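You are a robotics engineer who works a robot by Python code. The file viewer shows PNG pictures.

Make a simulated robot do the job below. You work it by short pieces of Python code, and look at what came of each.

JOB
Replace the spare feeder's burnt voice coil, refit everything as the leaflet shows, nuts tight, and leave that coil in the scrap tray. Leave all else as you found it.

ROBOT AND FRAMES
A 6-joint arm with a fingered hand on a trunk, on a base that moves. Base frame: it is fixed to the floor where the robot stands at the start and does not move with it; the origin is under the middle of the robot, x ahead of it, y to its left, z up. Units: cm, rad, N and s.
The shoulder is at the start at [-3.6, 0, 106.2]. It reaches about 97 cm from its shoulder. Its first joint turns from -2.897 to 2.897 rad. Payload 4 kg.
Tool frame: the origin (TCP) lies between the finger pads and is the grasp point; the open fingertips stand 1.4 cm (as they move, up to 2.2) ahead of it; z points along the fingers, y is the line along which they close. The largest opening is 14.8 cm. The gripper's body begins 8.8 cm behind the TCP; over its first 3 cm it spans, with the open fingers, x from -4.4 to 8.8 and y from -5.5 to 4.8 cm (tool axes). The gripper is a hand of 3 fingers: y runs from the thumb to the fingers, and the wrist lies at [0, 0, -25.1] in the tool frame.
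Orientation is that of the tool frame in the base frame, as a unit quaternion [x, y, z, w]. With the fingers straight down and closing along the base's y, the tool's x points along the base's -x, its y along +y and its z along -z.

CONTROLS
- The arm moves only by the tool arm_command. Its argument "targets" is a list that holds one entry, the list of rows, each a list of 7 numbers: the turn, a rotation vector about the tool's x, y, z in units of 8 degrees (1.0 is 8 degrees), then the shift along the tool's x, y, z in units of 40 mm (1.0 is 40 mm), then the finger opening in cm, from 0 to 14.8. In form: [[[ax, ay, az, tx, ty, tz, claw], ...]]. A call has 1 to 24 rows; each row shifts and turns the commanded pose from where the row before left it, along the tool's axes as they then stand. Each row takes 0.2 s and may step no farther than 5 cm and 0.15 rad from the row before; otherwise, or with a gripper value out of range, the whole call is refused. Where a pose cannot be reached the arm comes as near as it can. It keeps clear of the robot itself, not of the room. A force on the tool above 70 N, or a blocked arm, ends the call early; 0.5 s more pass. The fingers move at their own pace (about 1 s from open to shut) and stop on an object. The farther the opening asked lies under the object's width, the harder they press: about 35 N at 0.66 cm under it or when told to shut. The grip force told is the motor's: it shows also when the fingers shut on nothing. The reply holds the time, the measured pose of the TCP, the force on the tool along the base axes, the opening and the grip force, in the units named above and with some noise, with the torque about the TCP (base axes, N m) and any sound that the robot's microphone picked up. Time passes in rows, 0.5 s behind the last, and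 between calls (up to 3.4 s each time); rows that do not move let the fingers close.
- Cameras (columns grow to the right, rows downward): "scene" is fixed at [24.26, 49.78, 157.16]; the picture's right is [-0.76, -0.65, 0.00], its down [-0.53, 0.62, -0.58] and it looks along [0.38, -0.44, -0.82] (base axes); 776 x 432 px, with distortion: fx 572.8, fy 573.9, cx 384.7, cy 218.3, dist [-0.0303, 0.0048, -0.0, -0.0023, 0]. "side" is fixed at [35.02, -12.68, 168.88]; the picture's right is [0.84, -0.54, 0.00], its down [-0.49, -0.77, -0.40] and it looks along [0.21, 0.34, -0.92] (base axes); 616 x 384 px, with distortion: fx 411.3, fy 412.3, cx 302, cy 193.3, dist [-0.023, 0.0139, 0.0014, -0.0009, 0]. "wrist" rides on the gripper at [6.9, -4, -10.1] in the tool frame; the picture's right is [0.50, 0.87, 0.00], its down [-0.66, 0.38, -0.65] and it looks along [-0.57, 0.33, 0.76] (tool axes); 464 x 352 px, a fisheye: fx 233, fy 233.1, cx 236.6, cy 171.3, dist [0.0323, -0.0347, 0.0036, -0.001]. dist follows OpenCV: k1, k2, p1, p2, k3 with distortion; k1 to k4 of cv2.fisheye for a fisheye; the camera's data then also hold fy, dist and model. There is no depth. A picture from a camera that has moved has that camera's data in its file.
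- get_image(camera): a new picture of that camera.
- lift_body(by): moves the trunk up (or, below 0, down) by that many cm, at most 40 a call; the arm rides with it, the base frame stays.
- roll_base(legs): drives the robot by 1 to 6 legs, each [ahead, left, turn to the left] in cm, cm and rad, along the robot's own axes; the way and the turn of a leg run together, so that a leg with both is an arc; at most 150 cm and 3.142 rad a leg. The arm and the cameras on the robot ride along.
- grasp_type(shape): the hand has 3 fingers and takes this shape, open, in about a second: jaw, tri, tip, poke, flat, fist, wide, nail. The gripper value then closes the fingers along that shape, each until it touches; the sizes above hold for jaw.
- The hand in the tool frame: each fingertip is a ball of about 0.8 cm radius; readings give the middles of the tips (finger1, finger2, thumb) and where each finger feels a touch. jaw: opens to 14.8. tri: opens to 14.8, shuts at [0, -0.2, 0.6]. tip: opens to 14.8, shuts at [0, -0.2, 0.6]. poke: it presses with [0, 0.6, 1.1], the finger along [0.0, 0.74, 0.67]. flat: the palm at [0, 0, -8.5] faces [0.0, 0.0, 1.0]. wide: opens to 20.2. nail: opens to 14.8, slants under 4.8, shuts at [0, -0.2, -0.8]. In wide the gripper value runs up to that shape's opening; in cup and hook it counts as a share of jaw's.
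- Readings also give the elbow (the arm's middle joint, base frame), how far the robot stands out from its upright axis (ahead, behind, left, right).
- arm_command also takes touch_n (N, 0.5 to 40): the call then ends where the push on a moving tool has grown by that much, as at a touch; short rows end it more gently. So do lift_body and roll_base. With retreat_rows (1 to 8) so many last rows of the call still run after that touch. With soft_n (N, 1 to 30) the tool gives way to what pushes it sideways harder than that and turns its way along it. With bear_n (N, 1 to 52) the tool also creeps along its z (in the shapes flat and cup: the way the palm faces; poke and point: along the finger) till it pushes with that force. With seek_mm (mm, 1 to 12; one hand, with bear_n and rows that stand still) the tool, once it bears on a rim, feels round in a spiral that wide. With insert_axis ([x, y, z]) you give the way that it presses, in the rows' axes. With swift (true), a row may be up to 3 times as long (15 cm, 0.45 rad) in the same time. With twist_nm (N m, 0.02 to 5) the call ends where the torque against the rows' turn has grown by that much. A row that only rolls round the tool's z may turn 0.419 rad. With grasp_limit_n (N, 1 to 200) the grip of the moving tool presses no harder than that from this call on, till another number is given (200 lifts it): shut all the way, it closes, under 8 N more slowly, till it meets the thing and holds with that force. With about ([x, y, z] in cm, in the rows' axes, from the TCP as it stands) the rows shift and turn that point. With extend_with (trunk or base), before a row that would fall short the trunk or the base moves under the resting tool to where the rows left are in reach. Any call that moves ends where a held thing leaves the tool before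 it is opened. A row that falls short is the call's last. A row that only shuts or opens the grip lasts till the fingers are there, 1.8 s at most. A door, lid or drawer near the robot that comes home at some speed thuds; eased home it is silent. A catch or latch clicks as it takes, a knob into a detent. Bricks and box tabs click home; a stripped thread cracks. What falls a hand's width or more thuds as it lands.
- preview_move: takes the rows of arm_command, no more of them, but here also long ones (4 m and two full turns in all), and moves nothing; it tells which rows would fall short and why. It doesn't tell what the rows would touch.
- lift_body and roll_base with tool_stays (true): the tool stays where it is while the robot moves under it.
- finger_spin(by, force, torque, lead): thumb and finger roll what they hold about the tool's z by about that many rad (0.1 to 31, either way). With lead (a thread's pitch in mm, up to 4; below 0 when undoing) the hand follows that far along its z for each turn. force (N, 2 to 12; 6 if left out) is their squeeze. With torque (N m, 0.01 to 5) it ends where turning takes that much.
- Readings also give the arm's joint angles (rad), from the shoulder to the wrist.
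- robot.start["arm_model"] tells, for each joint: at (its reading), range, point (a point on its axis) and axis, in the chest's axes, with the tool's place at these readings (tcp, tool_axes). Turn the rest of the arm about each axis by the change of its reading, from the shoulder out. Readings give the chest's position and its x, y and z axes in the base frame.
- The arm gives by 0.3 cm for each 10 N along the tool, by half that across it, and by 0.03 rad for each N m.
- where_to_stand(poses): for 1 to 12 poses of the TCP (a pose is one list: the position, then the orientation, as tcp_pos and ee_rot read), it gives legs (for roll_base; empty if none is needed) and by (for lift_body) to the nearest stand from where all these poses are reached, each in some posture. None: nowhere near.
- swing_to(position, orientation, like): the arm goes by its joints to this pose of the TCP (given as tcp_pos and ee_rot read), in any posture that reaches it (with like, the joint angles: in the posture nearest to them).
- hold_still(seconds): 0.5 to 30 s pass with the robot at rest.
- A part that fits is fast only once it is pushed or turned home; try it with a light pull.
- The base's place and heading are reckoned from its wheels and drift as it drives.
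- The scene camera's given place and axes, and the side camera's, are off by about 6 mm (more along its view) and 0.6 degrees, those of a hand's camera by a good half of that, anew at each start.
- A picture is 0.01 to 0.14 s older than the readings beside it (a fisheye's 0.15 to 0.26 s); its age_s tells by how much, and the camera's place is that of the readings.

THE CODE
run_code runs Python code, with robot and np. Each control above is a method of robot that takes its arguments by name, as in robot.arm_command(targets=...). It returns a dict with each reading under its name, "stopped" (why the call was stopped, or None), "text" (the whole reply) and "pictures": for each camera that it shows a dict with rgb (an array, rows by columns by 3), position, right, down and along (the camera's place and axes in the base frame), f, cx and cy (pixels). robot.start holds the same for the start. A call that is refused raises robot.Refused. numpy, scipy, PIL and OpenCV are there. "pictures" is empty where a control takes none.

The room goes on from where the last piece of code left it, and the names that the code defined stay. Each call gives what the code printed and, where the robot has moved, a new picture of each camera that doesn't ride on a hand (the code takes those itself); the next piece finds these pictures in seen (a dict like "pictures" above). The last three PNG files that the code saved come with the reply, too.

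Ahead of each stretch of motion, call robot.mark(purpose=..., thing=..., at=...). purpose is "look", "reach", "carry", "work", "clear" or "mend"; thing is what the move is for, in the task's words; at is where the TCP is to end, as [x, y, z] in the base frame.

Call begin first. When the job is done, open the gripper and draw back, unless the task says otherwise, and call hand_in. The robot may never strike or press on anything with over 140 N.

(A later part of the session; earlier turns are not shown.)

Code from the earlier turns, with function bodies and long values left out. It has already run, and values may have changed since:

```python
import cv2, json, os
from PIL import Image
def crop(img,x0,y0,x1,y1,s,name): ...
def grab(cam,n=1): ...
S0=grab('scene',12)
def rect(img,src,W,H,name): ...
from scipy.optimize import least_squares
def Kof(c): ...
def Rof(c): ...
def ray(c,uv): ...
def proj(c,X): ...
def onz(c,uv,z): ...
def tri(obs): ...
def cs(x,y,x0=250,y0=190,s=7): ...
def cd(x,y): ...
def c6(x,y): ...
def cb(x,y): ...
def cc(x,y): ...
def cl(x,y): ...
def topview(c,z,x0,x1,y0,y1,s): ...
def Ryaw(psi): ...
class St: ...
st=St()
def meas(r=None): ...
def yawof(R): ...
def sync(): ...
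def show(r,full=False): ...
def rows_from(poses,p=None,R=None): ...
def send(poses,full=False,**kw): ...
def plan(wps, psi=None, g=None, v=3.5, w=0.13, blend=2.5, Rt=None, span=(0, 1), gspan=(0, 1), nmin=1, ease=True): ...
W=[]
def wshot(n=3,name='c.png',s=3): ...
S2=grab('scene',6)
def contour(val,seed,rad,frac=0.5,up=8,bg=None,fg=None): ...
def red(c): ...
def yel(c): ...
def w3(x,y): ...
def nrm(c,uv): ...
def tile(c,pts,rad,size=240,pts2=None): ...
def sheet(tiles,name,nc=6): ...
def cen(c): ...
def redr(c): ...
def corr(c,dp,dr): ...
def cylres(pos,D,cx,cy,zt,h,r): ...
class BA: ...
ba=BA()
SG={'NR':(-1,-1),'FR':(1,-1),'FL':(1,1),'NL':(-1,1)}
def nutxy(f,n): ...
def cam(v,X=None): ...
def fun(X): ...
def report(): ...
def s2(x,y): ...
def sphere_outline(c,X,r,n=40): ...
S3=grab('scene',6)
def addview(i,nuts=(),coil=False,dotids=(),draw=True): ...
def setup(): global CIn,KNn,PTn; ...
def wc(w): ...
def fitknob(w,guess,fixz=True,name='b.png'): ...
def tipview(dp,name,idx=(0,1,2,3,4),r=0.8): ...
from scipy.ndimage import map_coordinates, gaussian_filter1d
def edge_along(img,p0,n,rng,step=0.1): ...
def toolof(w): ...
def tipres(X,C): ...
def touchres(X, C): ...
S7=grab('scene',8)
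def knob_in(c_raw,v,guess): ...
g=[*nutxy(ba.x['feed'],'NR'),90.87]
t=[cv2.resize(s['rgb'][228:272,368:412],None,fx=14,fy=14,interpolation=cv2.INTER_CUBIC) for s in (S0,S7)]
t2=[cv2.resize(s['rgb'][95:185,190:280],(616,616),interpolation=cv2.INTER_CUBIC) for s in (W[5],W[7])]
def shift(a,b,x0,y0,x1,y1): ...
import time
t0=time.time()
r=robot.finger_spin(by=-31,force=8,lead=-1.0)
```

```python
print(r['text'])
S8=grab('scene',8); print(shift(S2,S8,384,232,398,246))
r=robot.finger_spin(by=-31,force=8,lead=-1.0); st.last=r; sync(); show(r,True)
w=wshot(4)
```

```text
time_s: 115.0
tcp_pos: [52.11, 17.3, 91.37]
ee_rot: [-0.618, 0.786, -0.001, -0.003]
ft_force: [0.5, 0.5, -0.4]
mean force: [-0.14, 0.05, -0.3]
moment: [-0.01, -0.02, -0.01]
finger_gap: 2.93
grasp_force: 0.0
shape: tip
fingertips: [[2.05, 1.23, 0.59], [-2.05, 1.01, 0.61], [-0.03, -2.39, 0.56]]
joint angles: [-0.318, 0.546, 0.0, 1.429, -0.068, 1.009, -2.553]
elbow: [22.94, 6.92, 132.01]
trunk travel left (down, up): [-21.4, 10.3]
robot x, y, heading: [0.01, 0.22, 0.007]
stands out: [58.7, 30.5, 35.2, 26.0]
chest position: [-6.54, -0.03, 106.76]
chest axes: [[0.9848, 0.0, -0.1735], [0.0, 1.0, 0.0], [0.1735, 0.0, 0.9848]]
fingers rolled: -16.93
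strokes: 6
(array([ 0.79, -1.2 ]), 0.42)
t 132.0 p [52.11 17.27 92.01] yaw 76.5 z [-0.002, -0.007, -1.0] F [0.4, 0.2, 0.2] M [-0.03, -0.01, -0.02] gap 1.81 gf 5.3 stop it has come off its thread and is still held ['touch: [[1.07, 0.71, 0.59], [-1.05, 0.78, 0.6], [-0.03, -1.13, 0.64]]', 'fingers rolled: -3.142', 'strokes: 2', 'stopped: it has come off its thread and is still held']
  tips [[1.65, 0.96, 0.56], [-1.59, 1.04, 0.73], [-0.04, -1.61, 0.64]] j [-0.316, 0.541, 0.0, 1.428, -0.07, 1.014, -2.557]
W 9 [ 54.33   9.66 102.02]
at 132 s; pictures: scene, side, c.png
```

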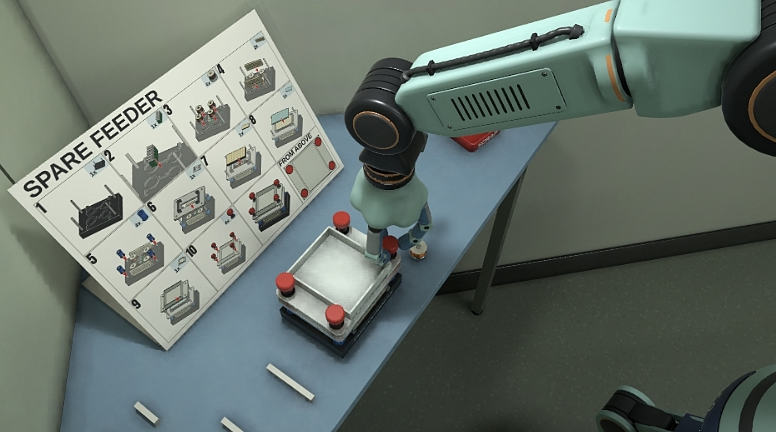

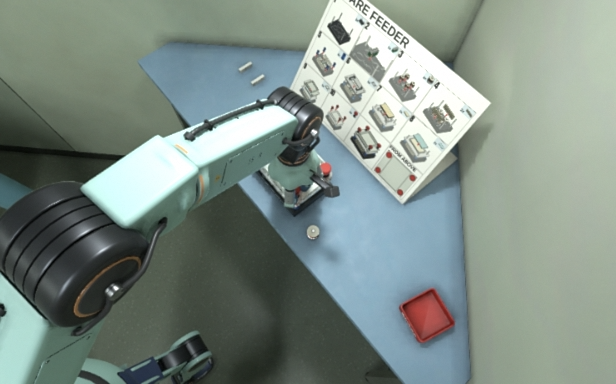

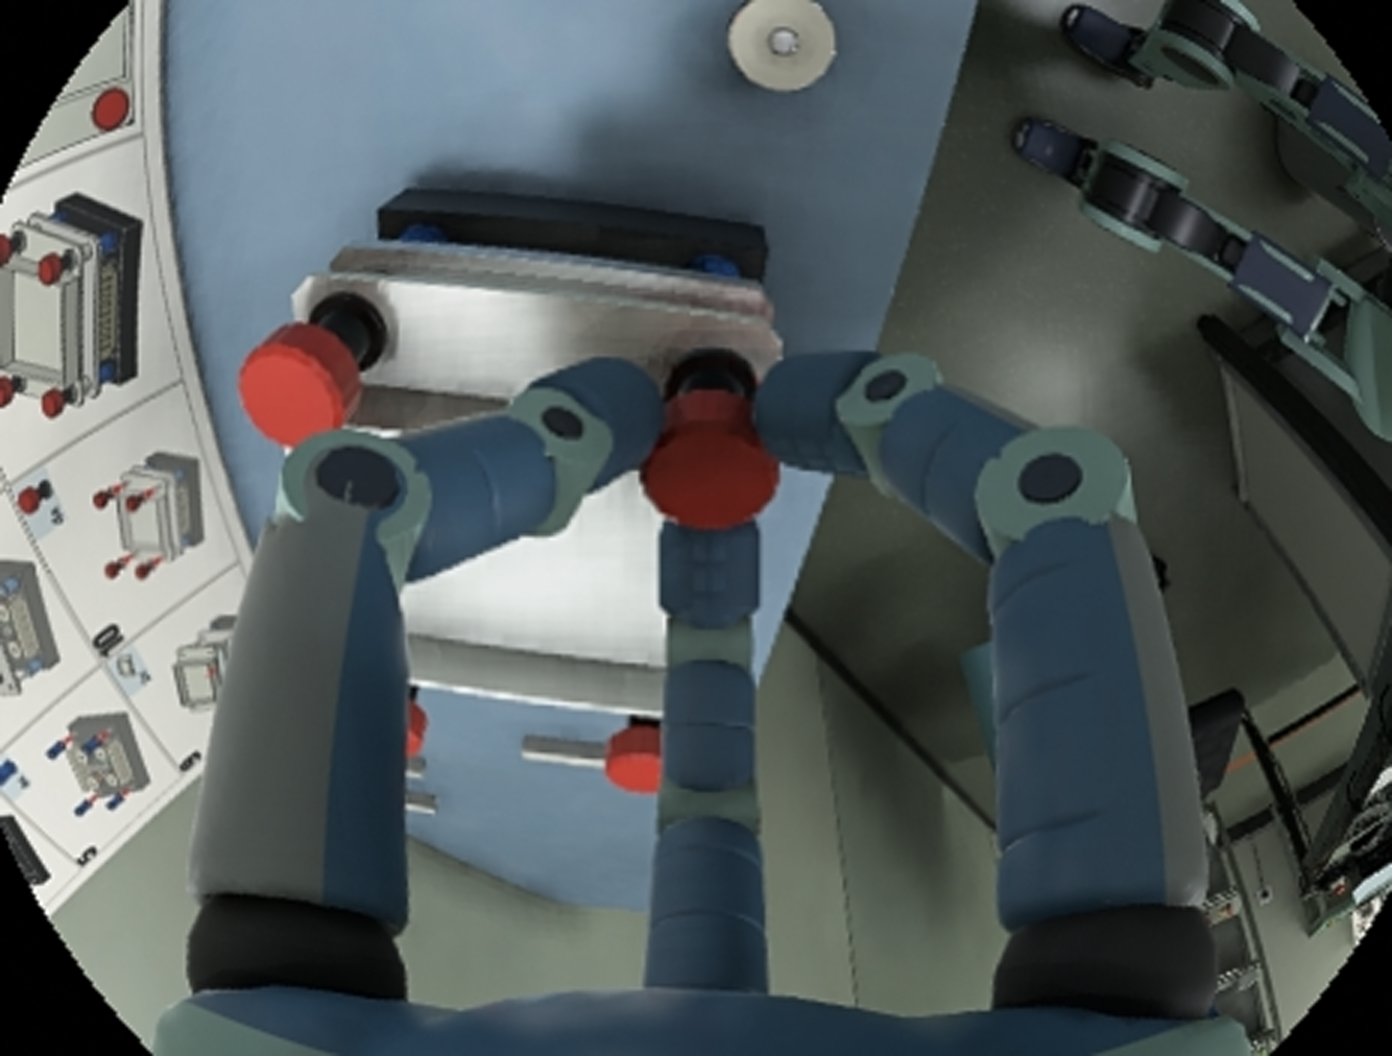

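```python
SP={'NR':np.array([52.7,4.6]),'FR':np.array([53.1,-0.6]),'FL':np.array([53.5,-5.8]),'NL':np.array([53.9,-11.0])}
robot.mark(purpose='carry',thing='near right nut',at=[*SP['NR'],83.0])
st.g=0.0; p=st.p.copy()
poses=plan([p+[0,0,2.4],[52.5,8.5,93.5],[*SP['NR'],89],[*SP['NR'],84.2]],psi=np.radians(36.4),g=0.0,blend=1.8,span=(0.1,0.85),v=3.0)
r=send(poses,full=True,grasp_limit_n=8)
w=wshot(4)
S9=grab('scene',8); crop(S9['rgb'],250,190,490,380,6,'a.png')
```

```text
t 134.2 p [52.8   4.56 84.06] yaw 36.5 z [-0.002, -0.001, -1.0] F [1.2, 0.7, 0.0] M [0.06, 0.0, 0.01] gap 1.78 gf 5.8 stop None ['touch: [[1.11, 0.71, 0.66], [-0.95, 0.77, 0.61], [-0.03, -1.12, 0.6]]', "joints allow a turn about the tool's z of: [5.061, -0.873]"]
  tips [[1.65, 0.96, 0.56], [-1.49, 0.95, 0.64], [-0.04, -1.61, 0.64]] j [-0.084, 0.602, 0.0, 1.557, -0.021, 0.81, -2.112]
W 10 [49.38 -2.72 94.18]
at 134 s; pictures: scene, side, c.png, a.png
```

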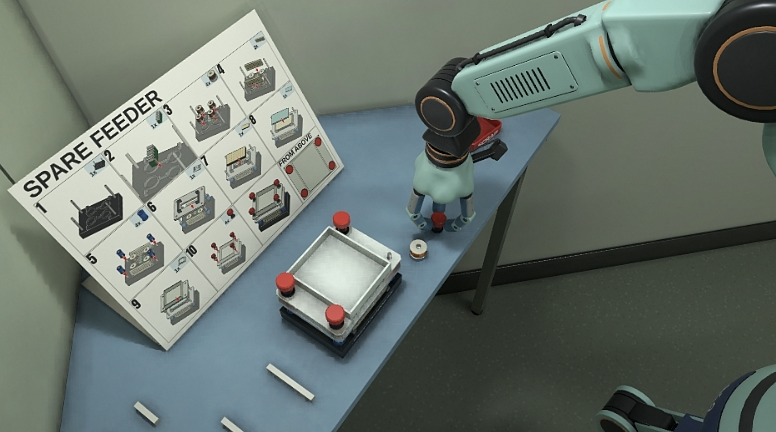

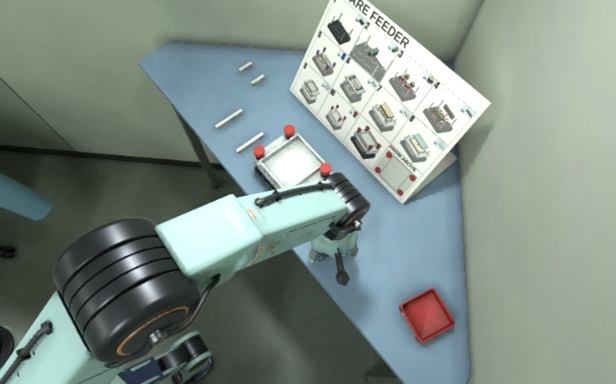

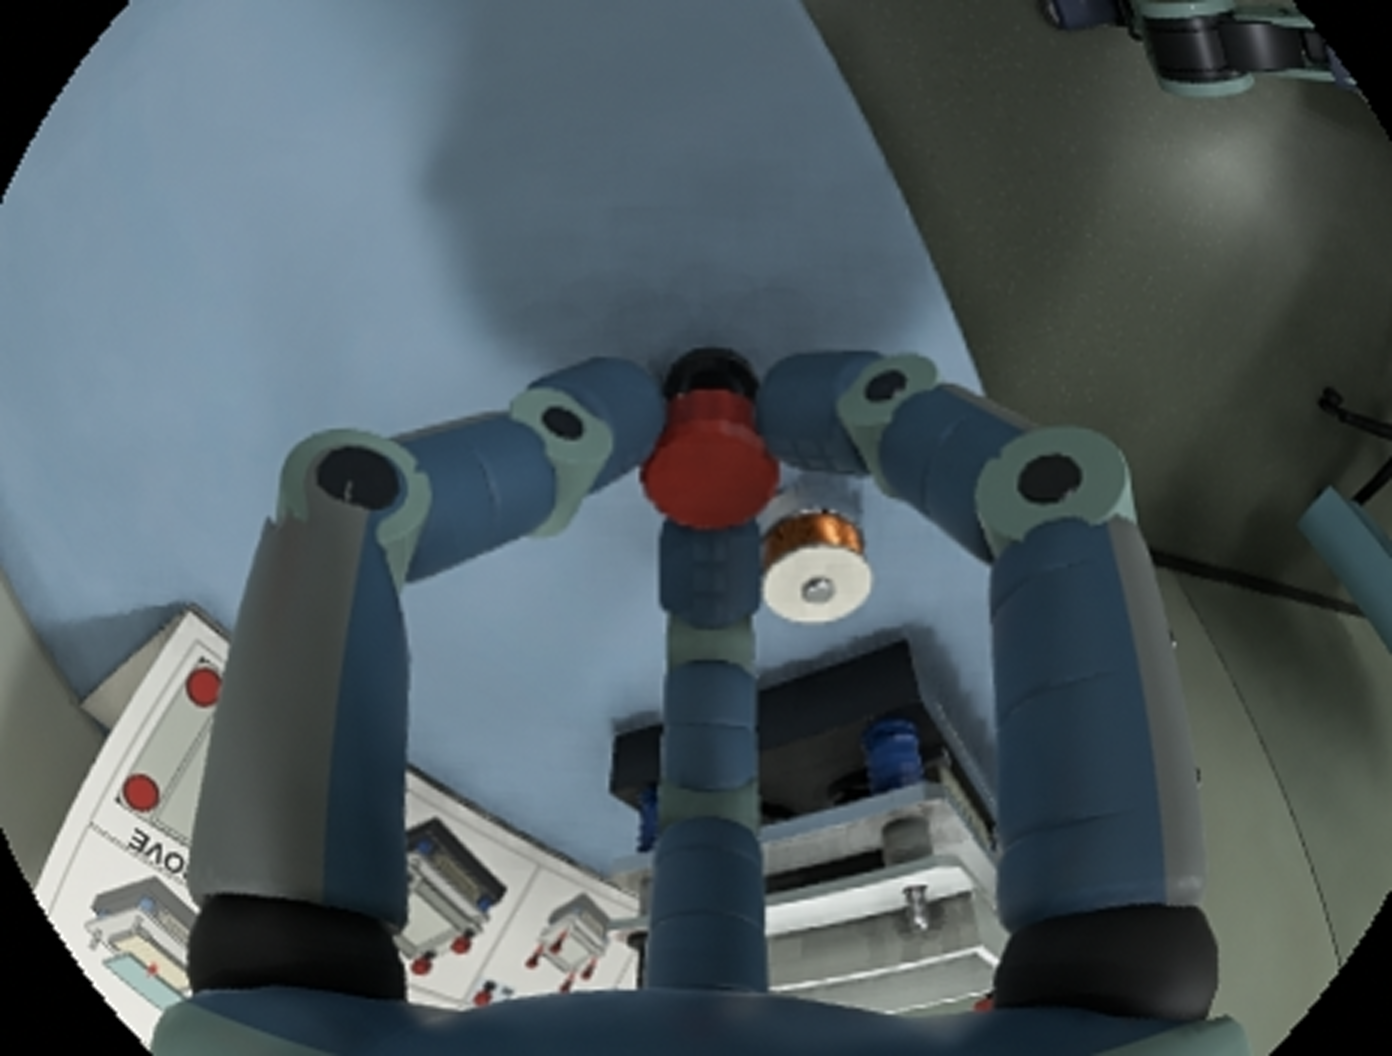

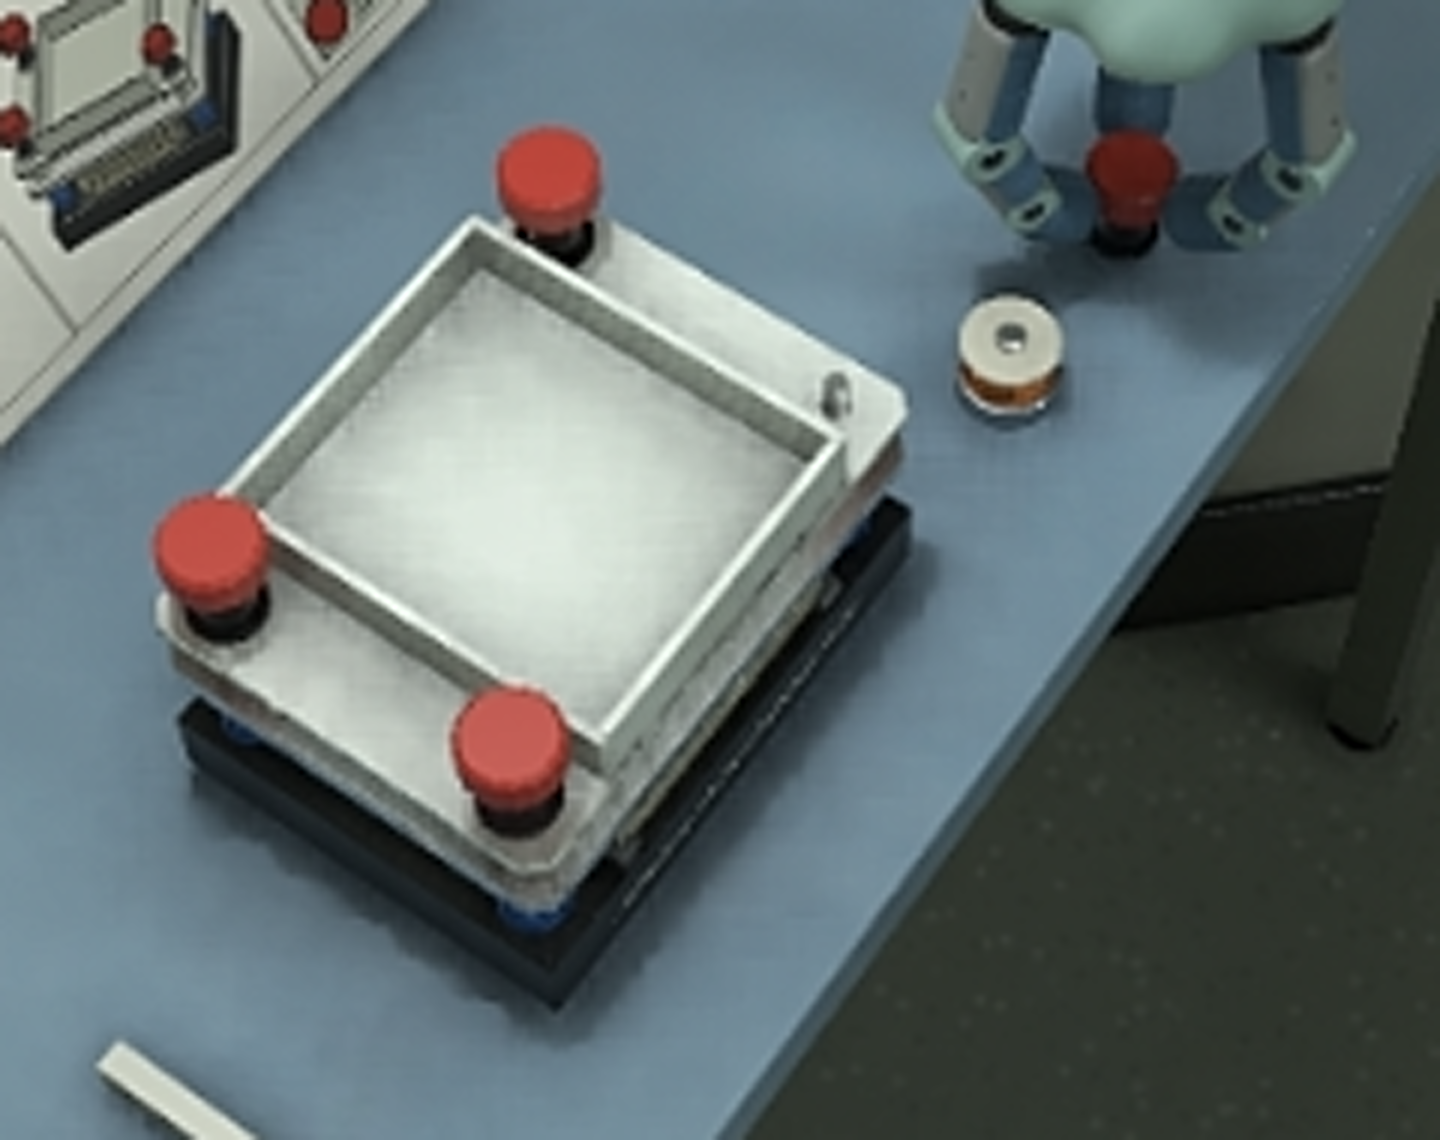

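```python
def down(dist,step=0.2,**kw):
    n=int(np.ceil(dist/step)); return send([(st.p-[0,0,dist*(i+1)/n],st.R,st.g) for i in range(n)],**kw)
r=down(2.0,0.2,touch_n=2.5,full=True)
w=wshot(4)
S10=grab('scene',8); crop(S10['rgb'],390,180,490,280,10,'a.png')
```

```text
t 136.1 p [52.61  4.73 83.19] yaw 36.6 z [0.001, -0.002, -1.0] F [-0.9, 0.0, 0.9] M [-0.03, -0.02, -0.01] gap 1.76 gf 6.4 stop stopped in row 7: the force on the tool changed by as much as was asked; the commanded pose now lies on the row's line, as far along as the tool got ['touch: [[0.96, 0.81, 0.64], [-1.09, 0.83, 0.65], [-0.02, -1.06, 0.61]]', "joints allow a turn about the tool's z of: [5.061, -0.873]", "stopped in row 7: the force on the tool changed by as much as was asked; the commanded pose now lies on the row's line, as far along as the tool got"]
  tips [[1.59, 1.01, 0.57], [-1.56, 0.97, 0.63], [-0.04, -1.61, 0.64]] j [-0.084, 0.616, 0.0, 1.56, -0.021, 0.794, -2.112]
W 11 [49.48 -2.71 93.31]
at 136 s; pictures: scene, side, c.png, a.png
```

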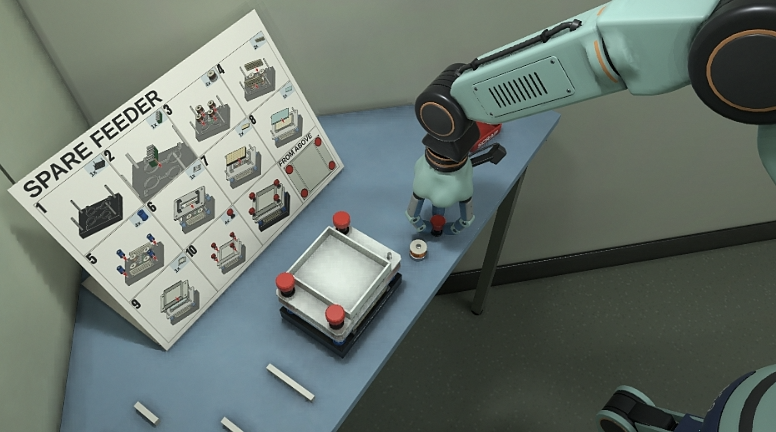

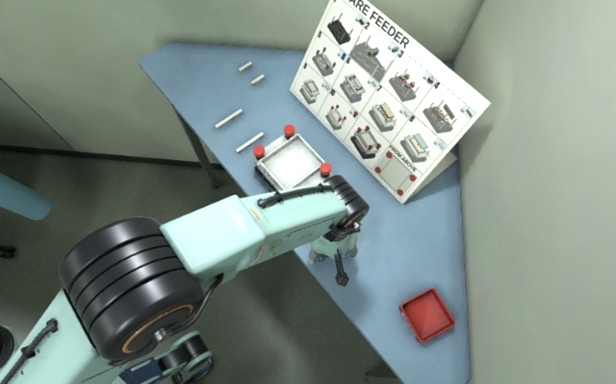

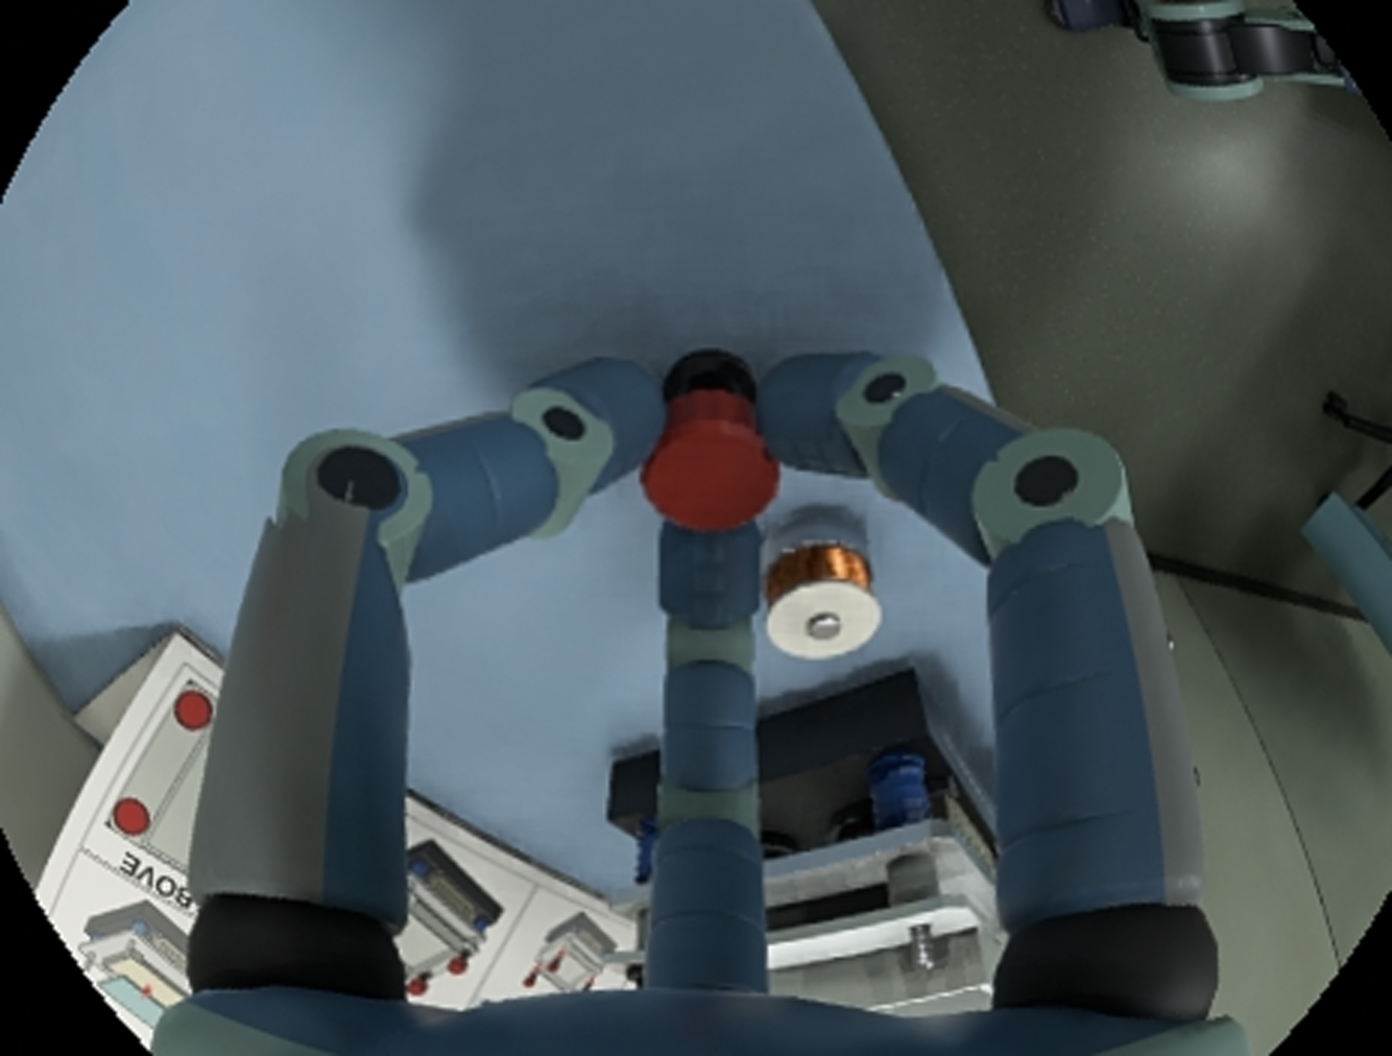

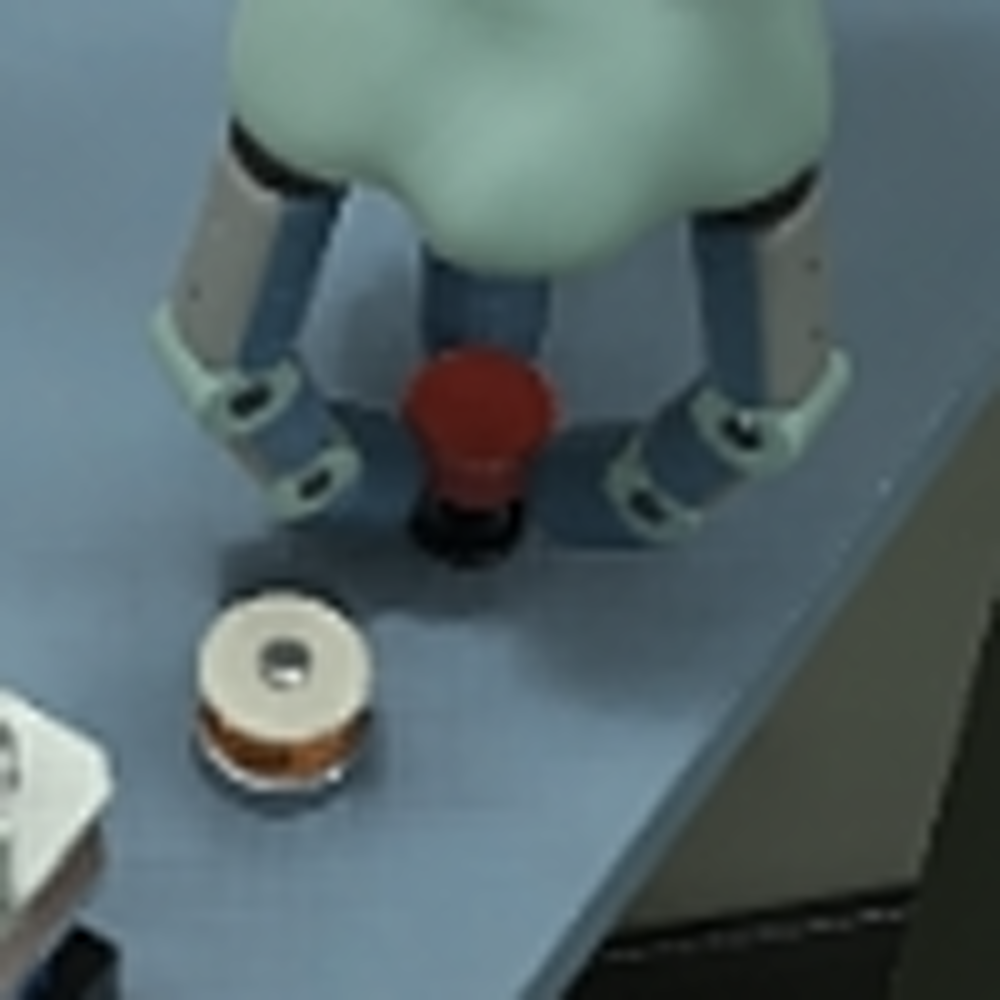

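```python
PLACED={'NR':meas()[0].copy()}
NUT={n:np.array([*nutxy(ba.x['feed'],n),90.87]) for n in SG}
ZG=91.17
def release_to(name,nxt,psi,g=3.6):
    robot.mark(purpose='clear',thing=name,at=list(st.p+[0,0,3]))
    send([(st.p.copy(),st.R,g)])
def over_nut(n,label,psi):
    robot.mark(purpose='reach',thing=label,at=[*NUT[n][:2],ZG])
    p=st.p.copy(); t=NUT[n]
    poses=plan([[p[0],p[1],87.0],[p[0]+0.2*(t[0]-p[0]),min(p[1]+6,8),94.5],[t[0],t[1],95.0],[t[0],t[1],93.0]],psi=psi,blend=3,span=(0.1,0.92),w=0.145,v=4)
    print(len(poses)); return send(poses)
def centre_on(guess,zt,draw='b.png'):
    w=wshot(4); n0,e=fitknob(w,guess,name=draw); t=toolof(w)[0]; print('knob',n0,'rms %.3f'%e,'tool',t,'cmd',st.p)
    return st.p+np.r_[n0[:2]-t[:2],zt-t[2]]
release_to('near right nut',None,None)
r=over_nut('FR','far right nut',np.radians(-113.6))
tg=centre_on(NUT['FR'],ZG); print(tg)
```

```text
t 137.0 p [52.61  4.73 83.16] yaw 36.6 z [0.001, -0.002, -1.0] F [0.6, 0.1, 0.7] M [0.03, 0.04, -0.01] gap 3.59 gf 0.2 stop None ['mean force: [0.15, -0.09, 0.81]', "joints allow a turn about the tool's z of: [5.061, -0.873]"]
25
t 142.8 p [60.29 18.02 93.04] yaw -113.7 z [-0.006, 0.001, -1.0] F [-0.2, -0.7, -0.4] M [-0.02, -0.01, 0.0] gap 3.49 gf 0.2 stop None ["joints allow a turn about the tool's z of: [2.269, -3.665]"]
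W 12 [ 59.46  25.91 103.18]
knob [60.352 18.141 90.87 ] rms 0.047 tool [60.294 17.889 93.086] cmd [60.209 18.268 93.   ]
[60.268 18.52  91.084]
at 143 s; pictures: scene, side, c.png, b.png
```

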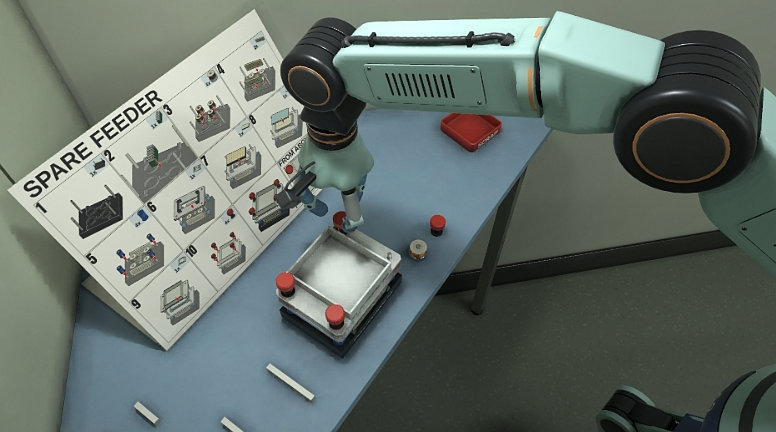

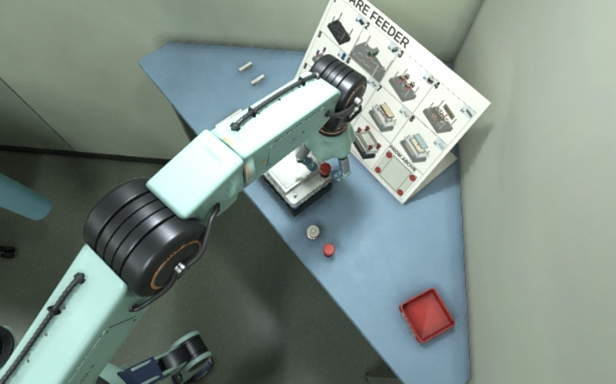

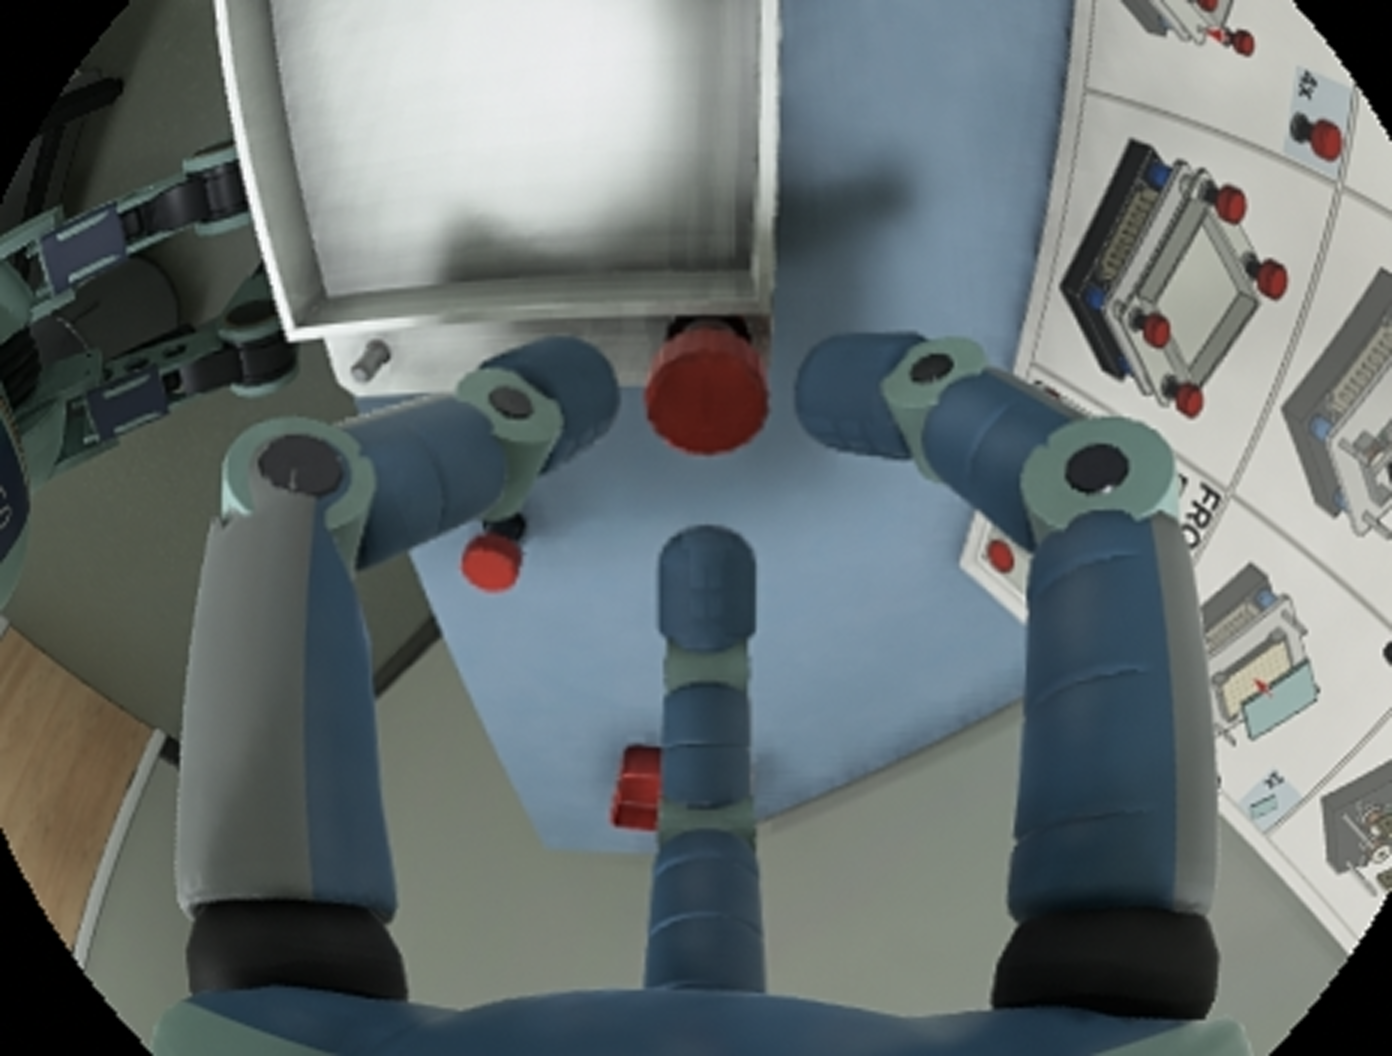

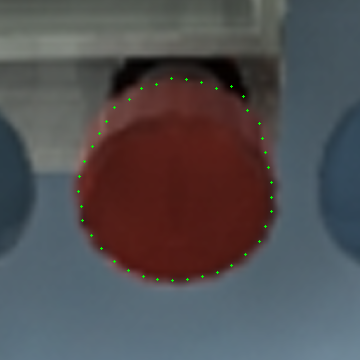

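```python
def undo(label,n):
    robot.mark(purpose='work',thing=label,at=[*NUT[n][:2],91.9])
    tot=0
    for k in range(3):
        r=robot.finger_spin(by=-31,force=10,lead=-1.0); st.last=r; sync(); show(r,True); tot+=r['fingers rolled']
        if r['stopped']: break
    print('total',tot); return r
def land(tg):
    return send(plan([np.r_[tg[:2],tg[2]+0.9],tg],v=0.6,blend=0.5,ease=False),touch_n=4)
r=land(tg)
t2=centre_on(NUT['FR'],ZG,None); print(t2-st.p)
if not r['stopped'] and np.linalg.norm((t2-st.p)[:2])<0.25:
    r=undo('far right nut','FR'); w=wshot(3)
```

```text
t 144.1 p [60.35 18.32 91.1 ] yaw -113.7 z [-0.006, 0.001, -1.0] F [1.1, -0.5, -0.6] M [-0.04, 0.0, -0.01] gap 3.49 gf 0.0 stop None ["joints allow a turn about the tool's z of: [2.269, -3.665]"]
W 13 [ 59.49  26.07 101.23]
knob [60.359 18.112 90.87 ] rms 0.120 tool [60.324 18.049 91.136] cmd [60.268 18.52  91.084]
[0.035 0.063 0.034]
t 216.3 p [60.39 18.23 91.42] yaw 76.6 z [-0.005, 0.009, -1.0] F [0.2, 0.1, 0.0] M [-0.01, -0.01, 0.0] gap 2.6 gf 0.1 stop None ['mean force: [0.03, -0.08, -0.39]', 'touch: [[1.06, 0.68, 0.53], [-1.09, 0.57, 0.54], [-0.12, -1.23, 0.57]]', 'fingers rolled: -19.024', 'strokes: 7']
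  tips [[1.62, 0.99, 0.49], [-1.61, 1.08, 0.51], [0.0, -1.94, 0.51]] j [-0.286, 0.789, 0.0, 0.962, -0.044, 1.223, -2.611]
t 259.0 p [60.26 18.01 91.88] yaw 76.8 z [-0.008, 0.004, -1.0] F [1.1, 0.5, -0.7] M [0.02, -0.03, 0.0] gap 2.15 gf 10.3 stop it has come off its thread and is still held ['touch: [[1.02, 0.54, 0.44], [-1.25, 0.6, 0.47], [-0.1, -1.2, 0.5]]', 'fingers rolled: -9.425', 'strokes: 4', 'stopped: it has come off its thread and is still held']
  tips [[1.52, 0.87, 0.55], [-1.61, 1.08, 0.51], [-0.02, -1.77, 0.5]] j [-0.284, 0.785, 0.0, 0.951, -0.045, 1.243, -2.613]
total -28.449
W 14 [ 62.66  10.33 101.98]
at 259 s; pictures: scene, side, c.png
```

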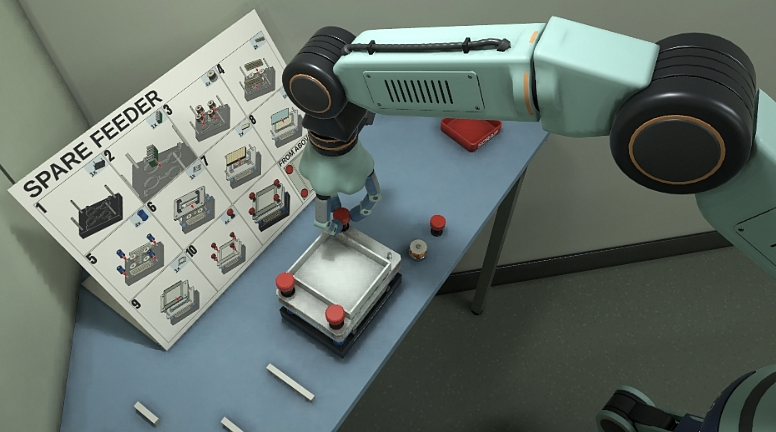

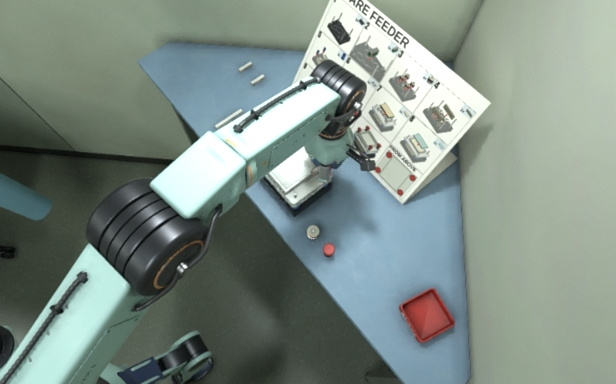

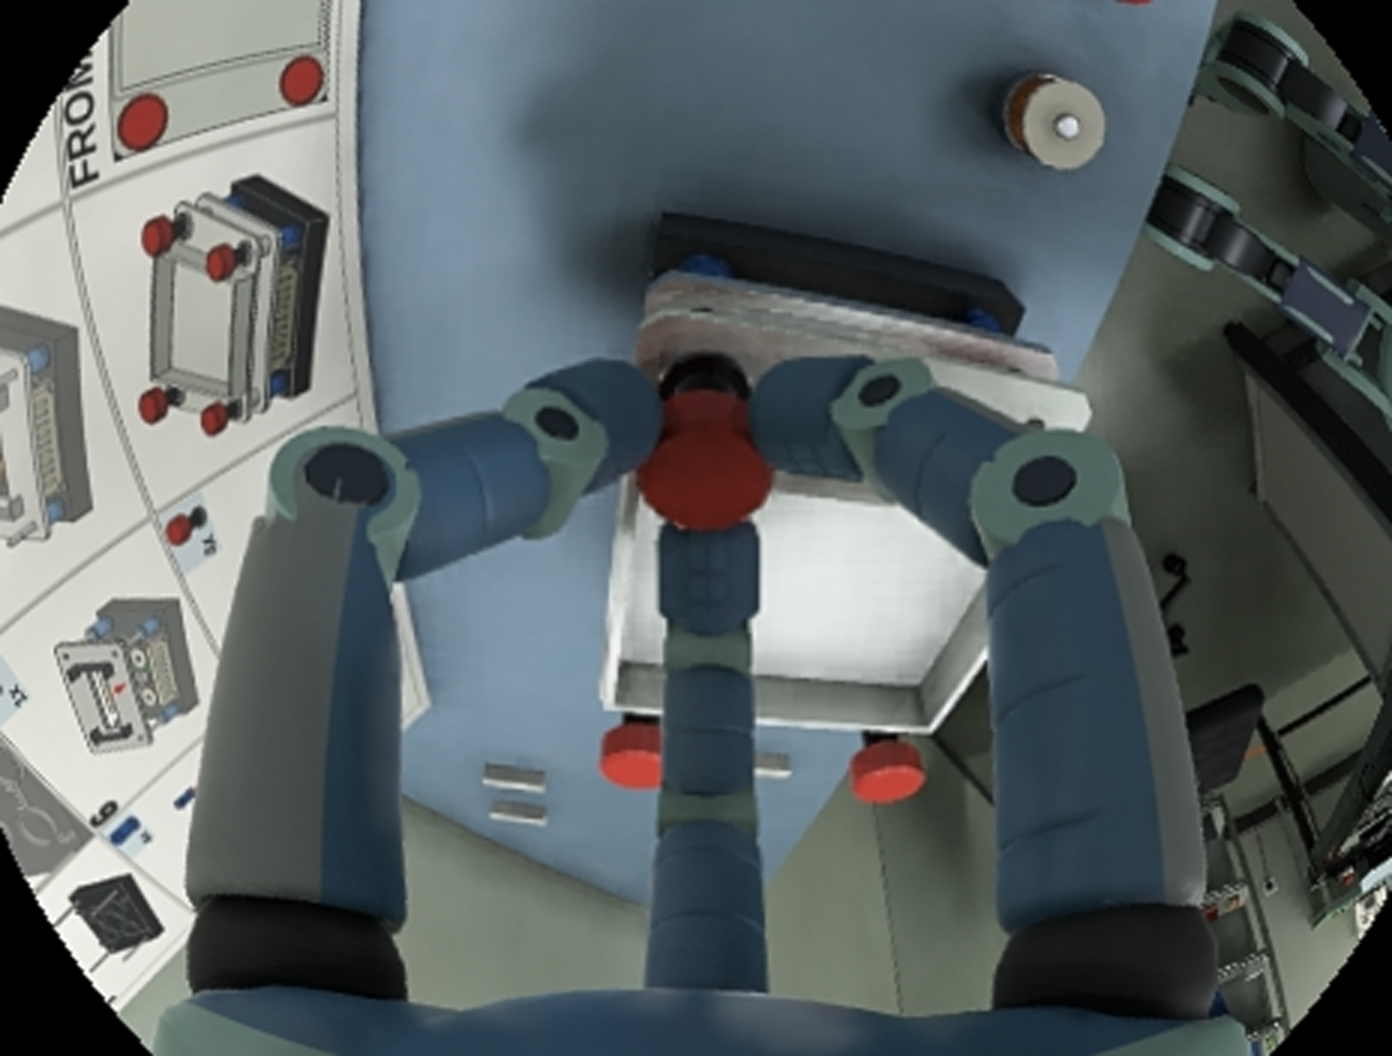

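```python
def park_nut(n,label):
    robot.mark(purpose='carry',thing=label,at=[*SP[n],83.15])
    st.g=0.0; p=st.p.copy(); s=SP[n]
    mid=np.array([s[0]+(p[0]-s[0])*0.15,min(s[1]+4,9),93.3])
    poses=plan([p+[0,0,2.8],mid,[*s,88],[*s,83.8]],psi=np.radians(36.4),g=0.0,blend=2.0,span=(0.1,0.85),v=3.6)
    send(poses,grasp_limit_n=8)
    r=down(1.3,0.2,touch_n=2.5,full=True); PLACED[n]=meas()[0].copy(); return r
def over_nut(n,label,psi):
    robot.mark(purpose='reach',thing=label,at=[*NUT[n][:2],ZG])
    p=st.p.copy(); t=NUT[n]
    poses=plan([[p[0],p[1],87.5],[p[0]+0.3*(t[0]-p[0]),min(p[1]+10,9),94.5],[t[0],t[1],95.0],[t[0],t[1],93.0]],psi=psi,blend=3,span=(0.06,0.96),w=0.148,v=4.2)
    print(len(poses)); return send(poses)
r=park_nut('FR','far right nut')
if r['stopped'] and abs(meas()[0][2]-83.15)<0.35:
    release_to('far right nut',None,None)
    r=over_nut('FL','far left nut',np.radians(-103.6))
    tg=centre_on(NUT['FL'],ZG); print(tg)
```

```text
t 261.4 p [53.17 -0.6  83.92] yaw 36.4 z [0.001, -0.004, -1.0] F [0.1, -0.3, -0.1] M [0.0, -0.01, 0.0] gap 2.07 gf 8.1 stop None ['touch: [[0.94, 0.69, 0.61], [-1.13, 0.62, 0.59], [-0.05, -1.29, 0.62]]', "joints allow a turn about the tool's z of: [5.236, -0.698]"]
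t 263.1 p [53.19 -0.46 83.42] yaw 36.4 z [0.001, -0.004, -1.0] F [-0.9, -0.7, 1.4] M [0.0, -0.03, -0.02] gap 2.3 gf 7.0 stop stopped in row 6: the force on the tool changed by as much as was asked; the commanded pose now lies on the row's line, as far along as the tool got ['touch: [[1.01, 0.64, 0.48], [-1.27, 0.66, 0.45], [-0.11, -1.26, 0.52]]', "joints allow a turn about the tool's z of: [5.236, -0.698]", "stopped in row 6: the force on the tool changed by as much as was asked; the commanded pose now lies on the row's line, as far along as the tool got"]
  tips [[1.52, 0.87, 0.55], [-1.57, 0.87, 0.57], [0.04, -1.84, 0.53]] j [0.007, 0.62, 0.0, 1.548, -0.003, 0.798, -2.211]
t 264.1 p [53.19 -0.46 83.4 ] yaw 36.4 z [0.001, -0.004, -1.0] F [0.6, -0.3, 0.1] M [-0.01, -0.04, 0.01] gap 3.67 gf 0.0 stop None ['mean force: [-0.23, 0.15, 0.22]', "joints allow a turn about the tool's z of: [5.236, -0.698]"]
21
t 268.7 p [58.82 30.3  92.89] yaw -103.3 z [0.0, 0.0, -1.0] F [0.0, 0.5, 0.1] M [0.01, 0.01, 0.0] gap 3.67 gf 0.0 stop None ["joints allow a turn about the tool's z of: [2.269, -3.665]"]
W 15 [ 56.37  37.83 102.97]
knob [58.86 30.55 90.87] rms 0.034 tool [58.688 30.087 92.89 ] cmd [58.785 30.319 93.   ]
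[58.957 30.782 91.28 ]
at 269 s; pictures: scene, side, c.png, b.png
```

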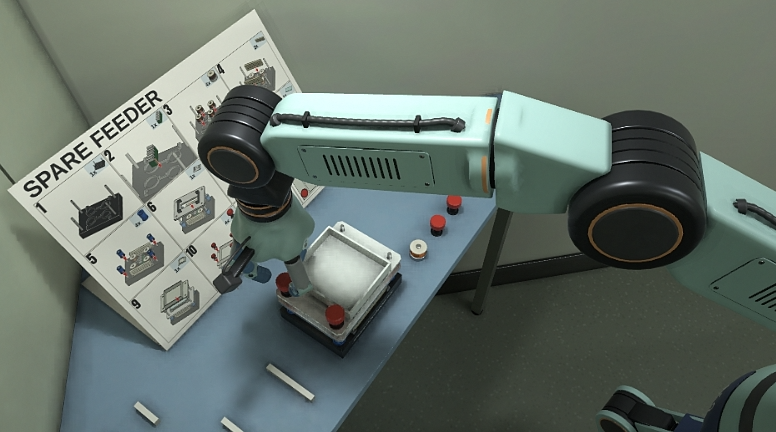

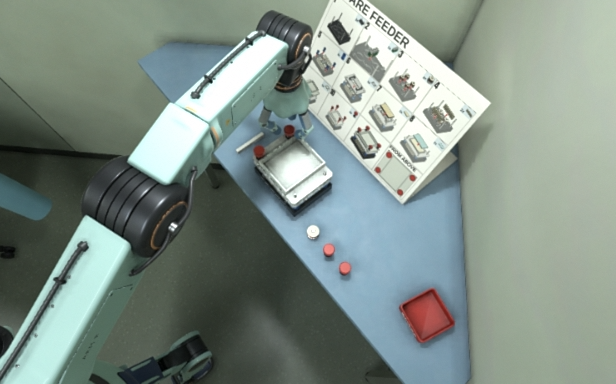

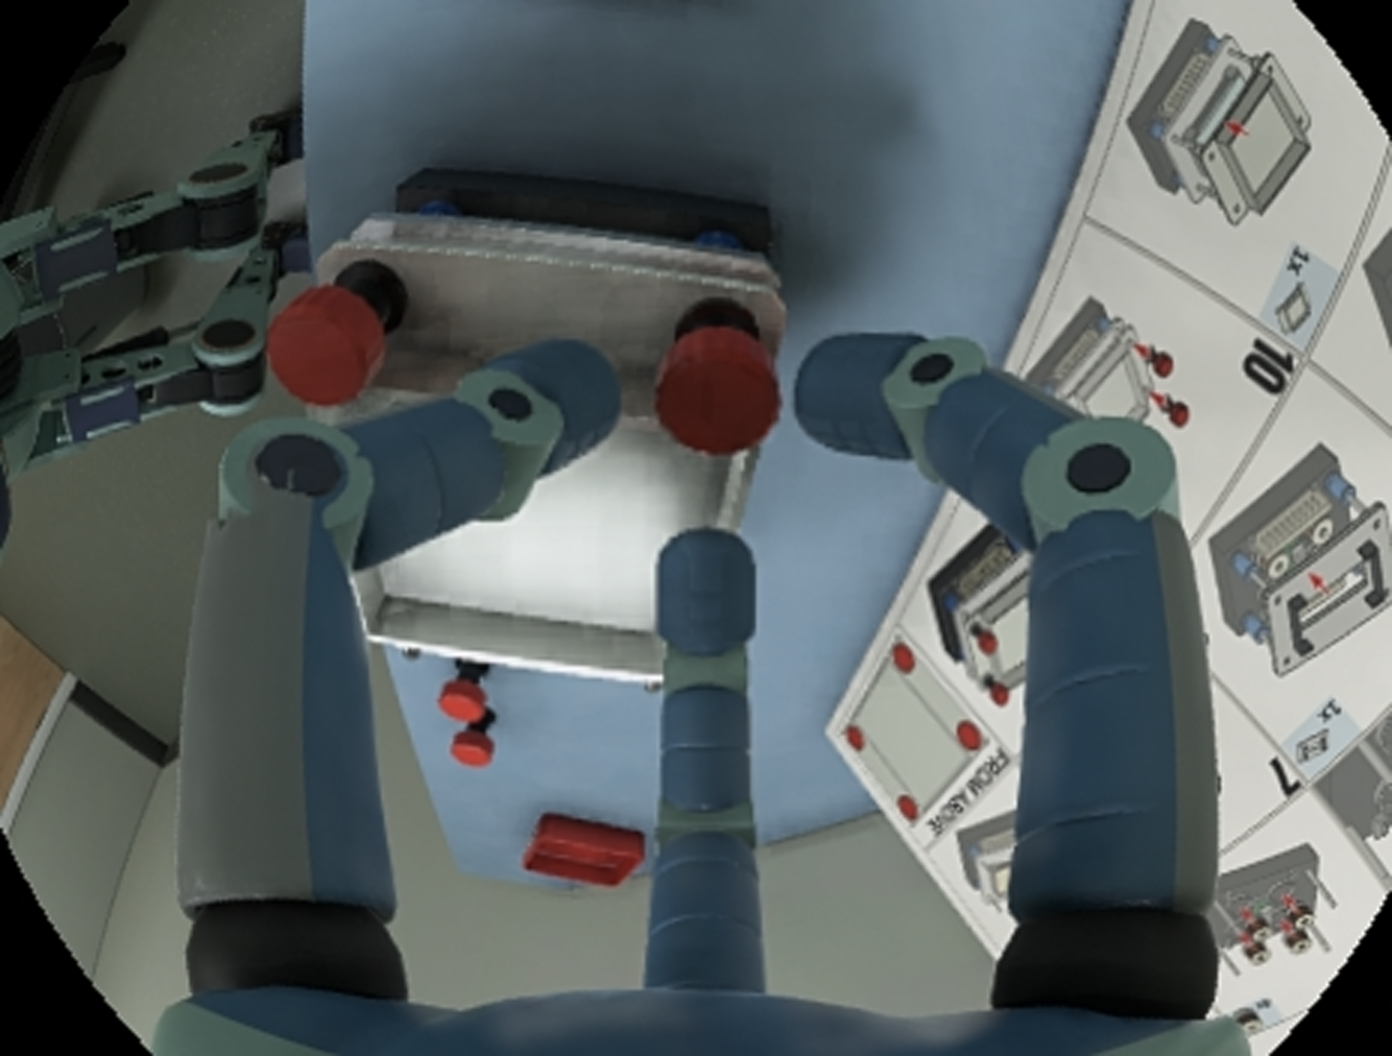

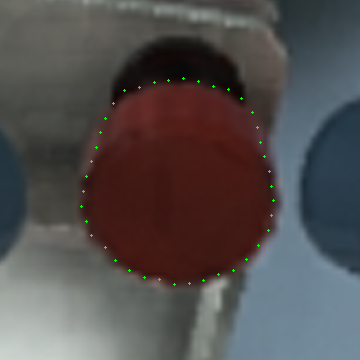

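```python
def fitknob2(w,guess,name='b.png'):
    # edge-refined silhouette; returns knob top centre in the tool frame
    cv=wc(w); X,_=fitknob(w,guess,name=None); f=ba.x['feed']; t,R=toolof(w)
    for it in range(2):
        a=np.linspace(0,2*np.pi,60,endpoint=False); ring=np.c_[np.cos(a),np.sin(a),0*a]*1.19
        uv=np.vstack([proj(cv,X+ring),proj(cv,X+ring-[0,0,1.0])]).astype(np.float32)
        hull=cv2.convexHull(uv)[:,0,:]; m=hull.mean(0); pts=[]
        for i,q in enumerate(hull):
            d=hull[(i+1)%len(hull)]-hull[i-1]; n=np.array([d[1],-d[0]]); n/=np.linalg.norm(n)
            e,g=edge_along(w['f32'],q.astype(float),n,2.0)
            if g>6: pts.append(e)
        pts=np.array(pts); D=ray(cv,pts)
        o=least_squares(lambda x:cylres(cv['position'],D,*x,1.0,1.19),X,loss='soft_l1',f_scale=0.02); X=o.x
    if name: sheet([tile(w,pts,36,360)],name,1)
    return X,R.T@(X-t),np.median(np.abs(o.fun))
for i,n in [(2,'NR'),(3,'NR'),(5,'NR'),(7,'NR'),(12,'FR'),(13,'FR'),(15,'FL')]: print(i,*fitknob2(W[i],NUT[n]))
```

```text
2 [52.033 17.441 90.762] [-0.538  0.297  3.429] 0.013861222024263202
3 [52.055 17.168 90.682] [-0.63   0.212  1.223] 0.010804273147708652
5 [52.053 17.394 90.659] [0.052 0.002 0.467] 0.014333965419680118
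7 [52.12  17.4   90.829] [-0.009  0.108  0.454] 0.01566024932410827
12 [60.372 17.992 90.592] [0.128 0.044 2.494] 0.016341160877984102
13 [60.393 17.891 90.552] [-0.116  0.13   0.584] 0.01612423910044339
15 [58.92  30.41  90.644] [0.368 0.151 2.246] 0.012080934063283266
at 269 s; pictures: b.png
```

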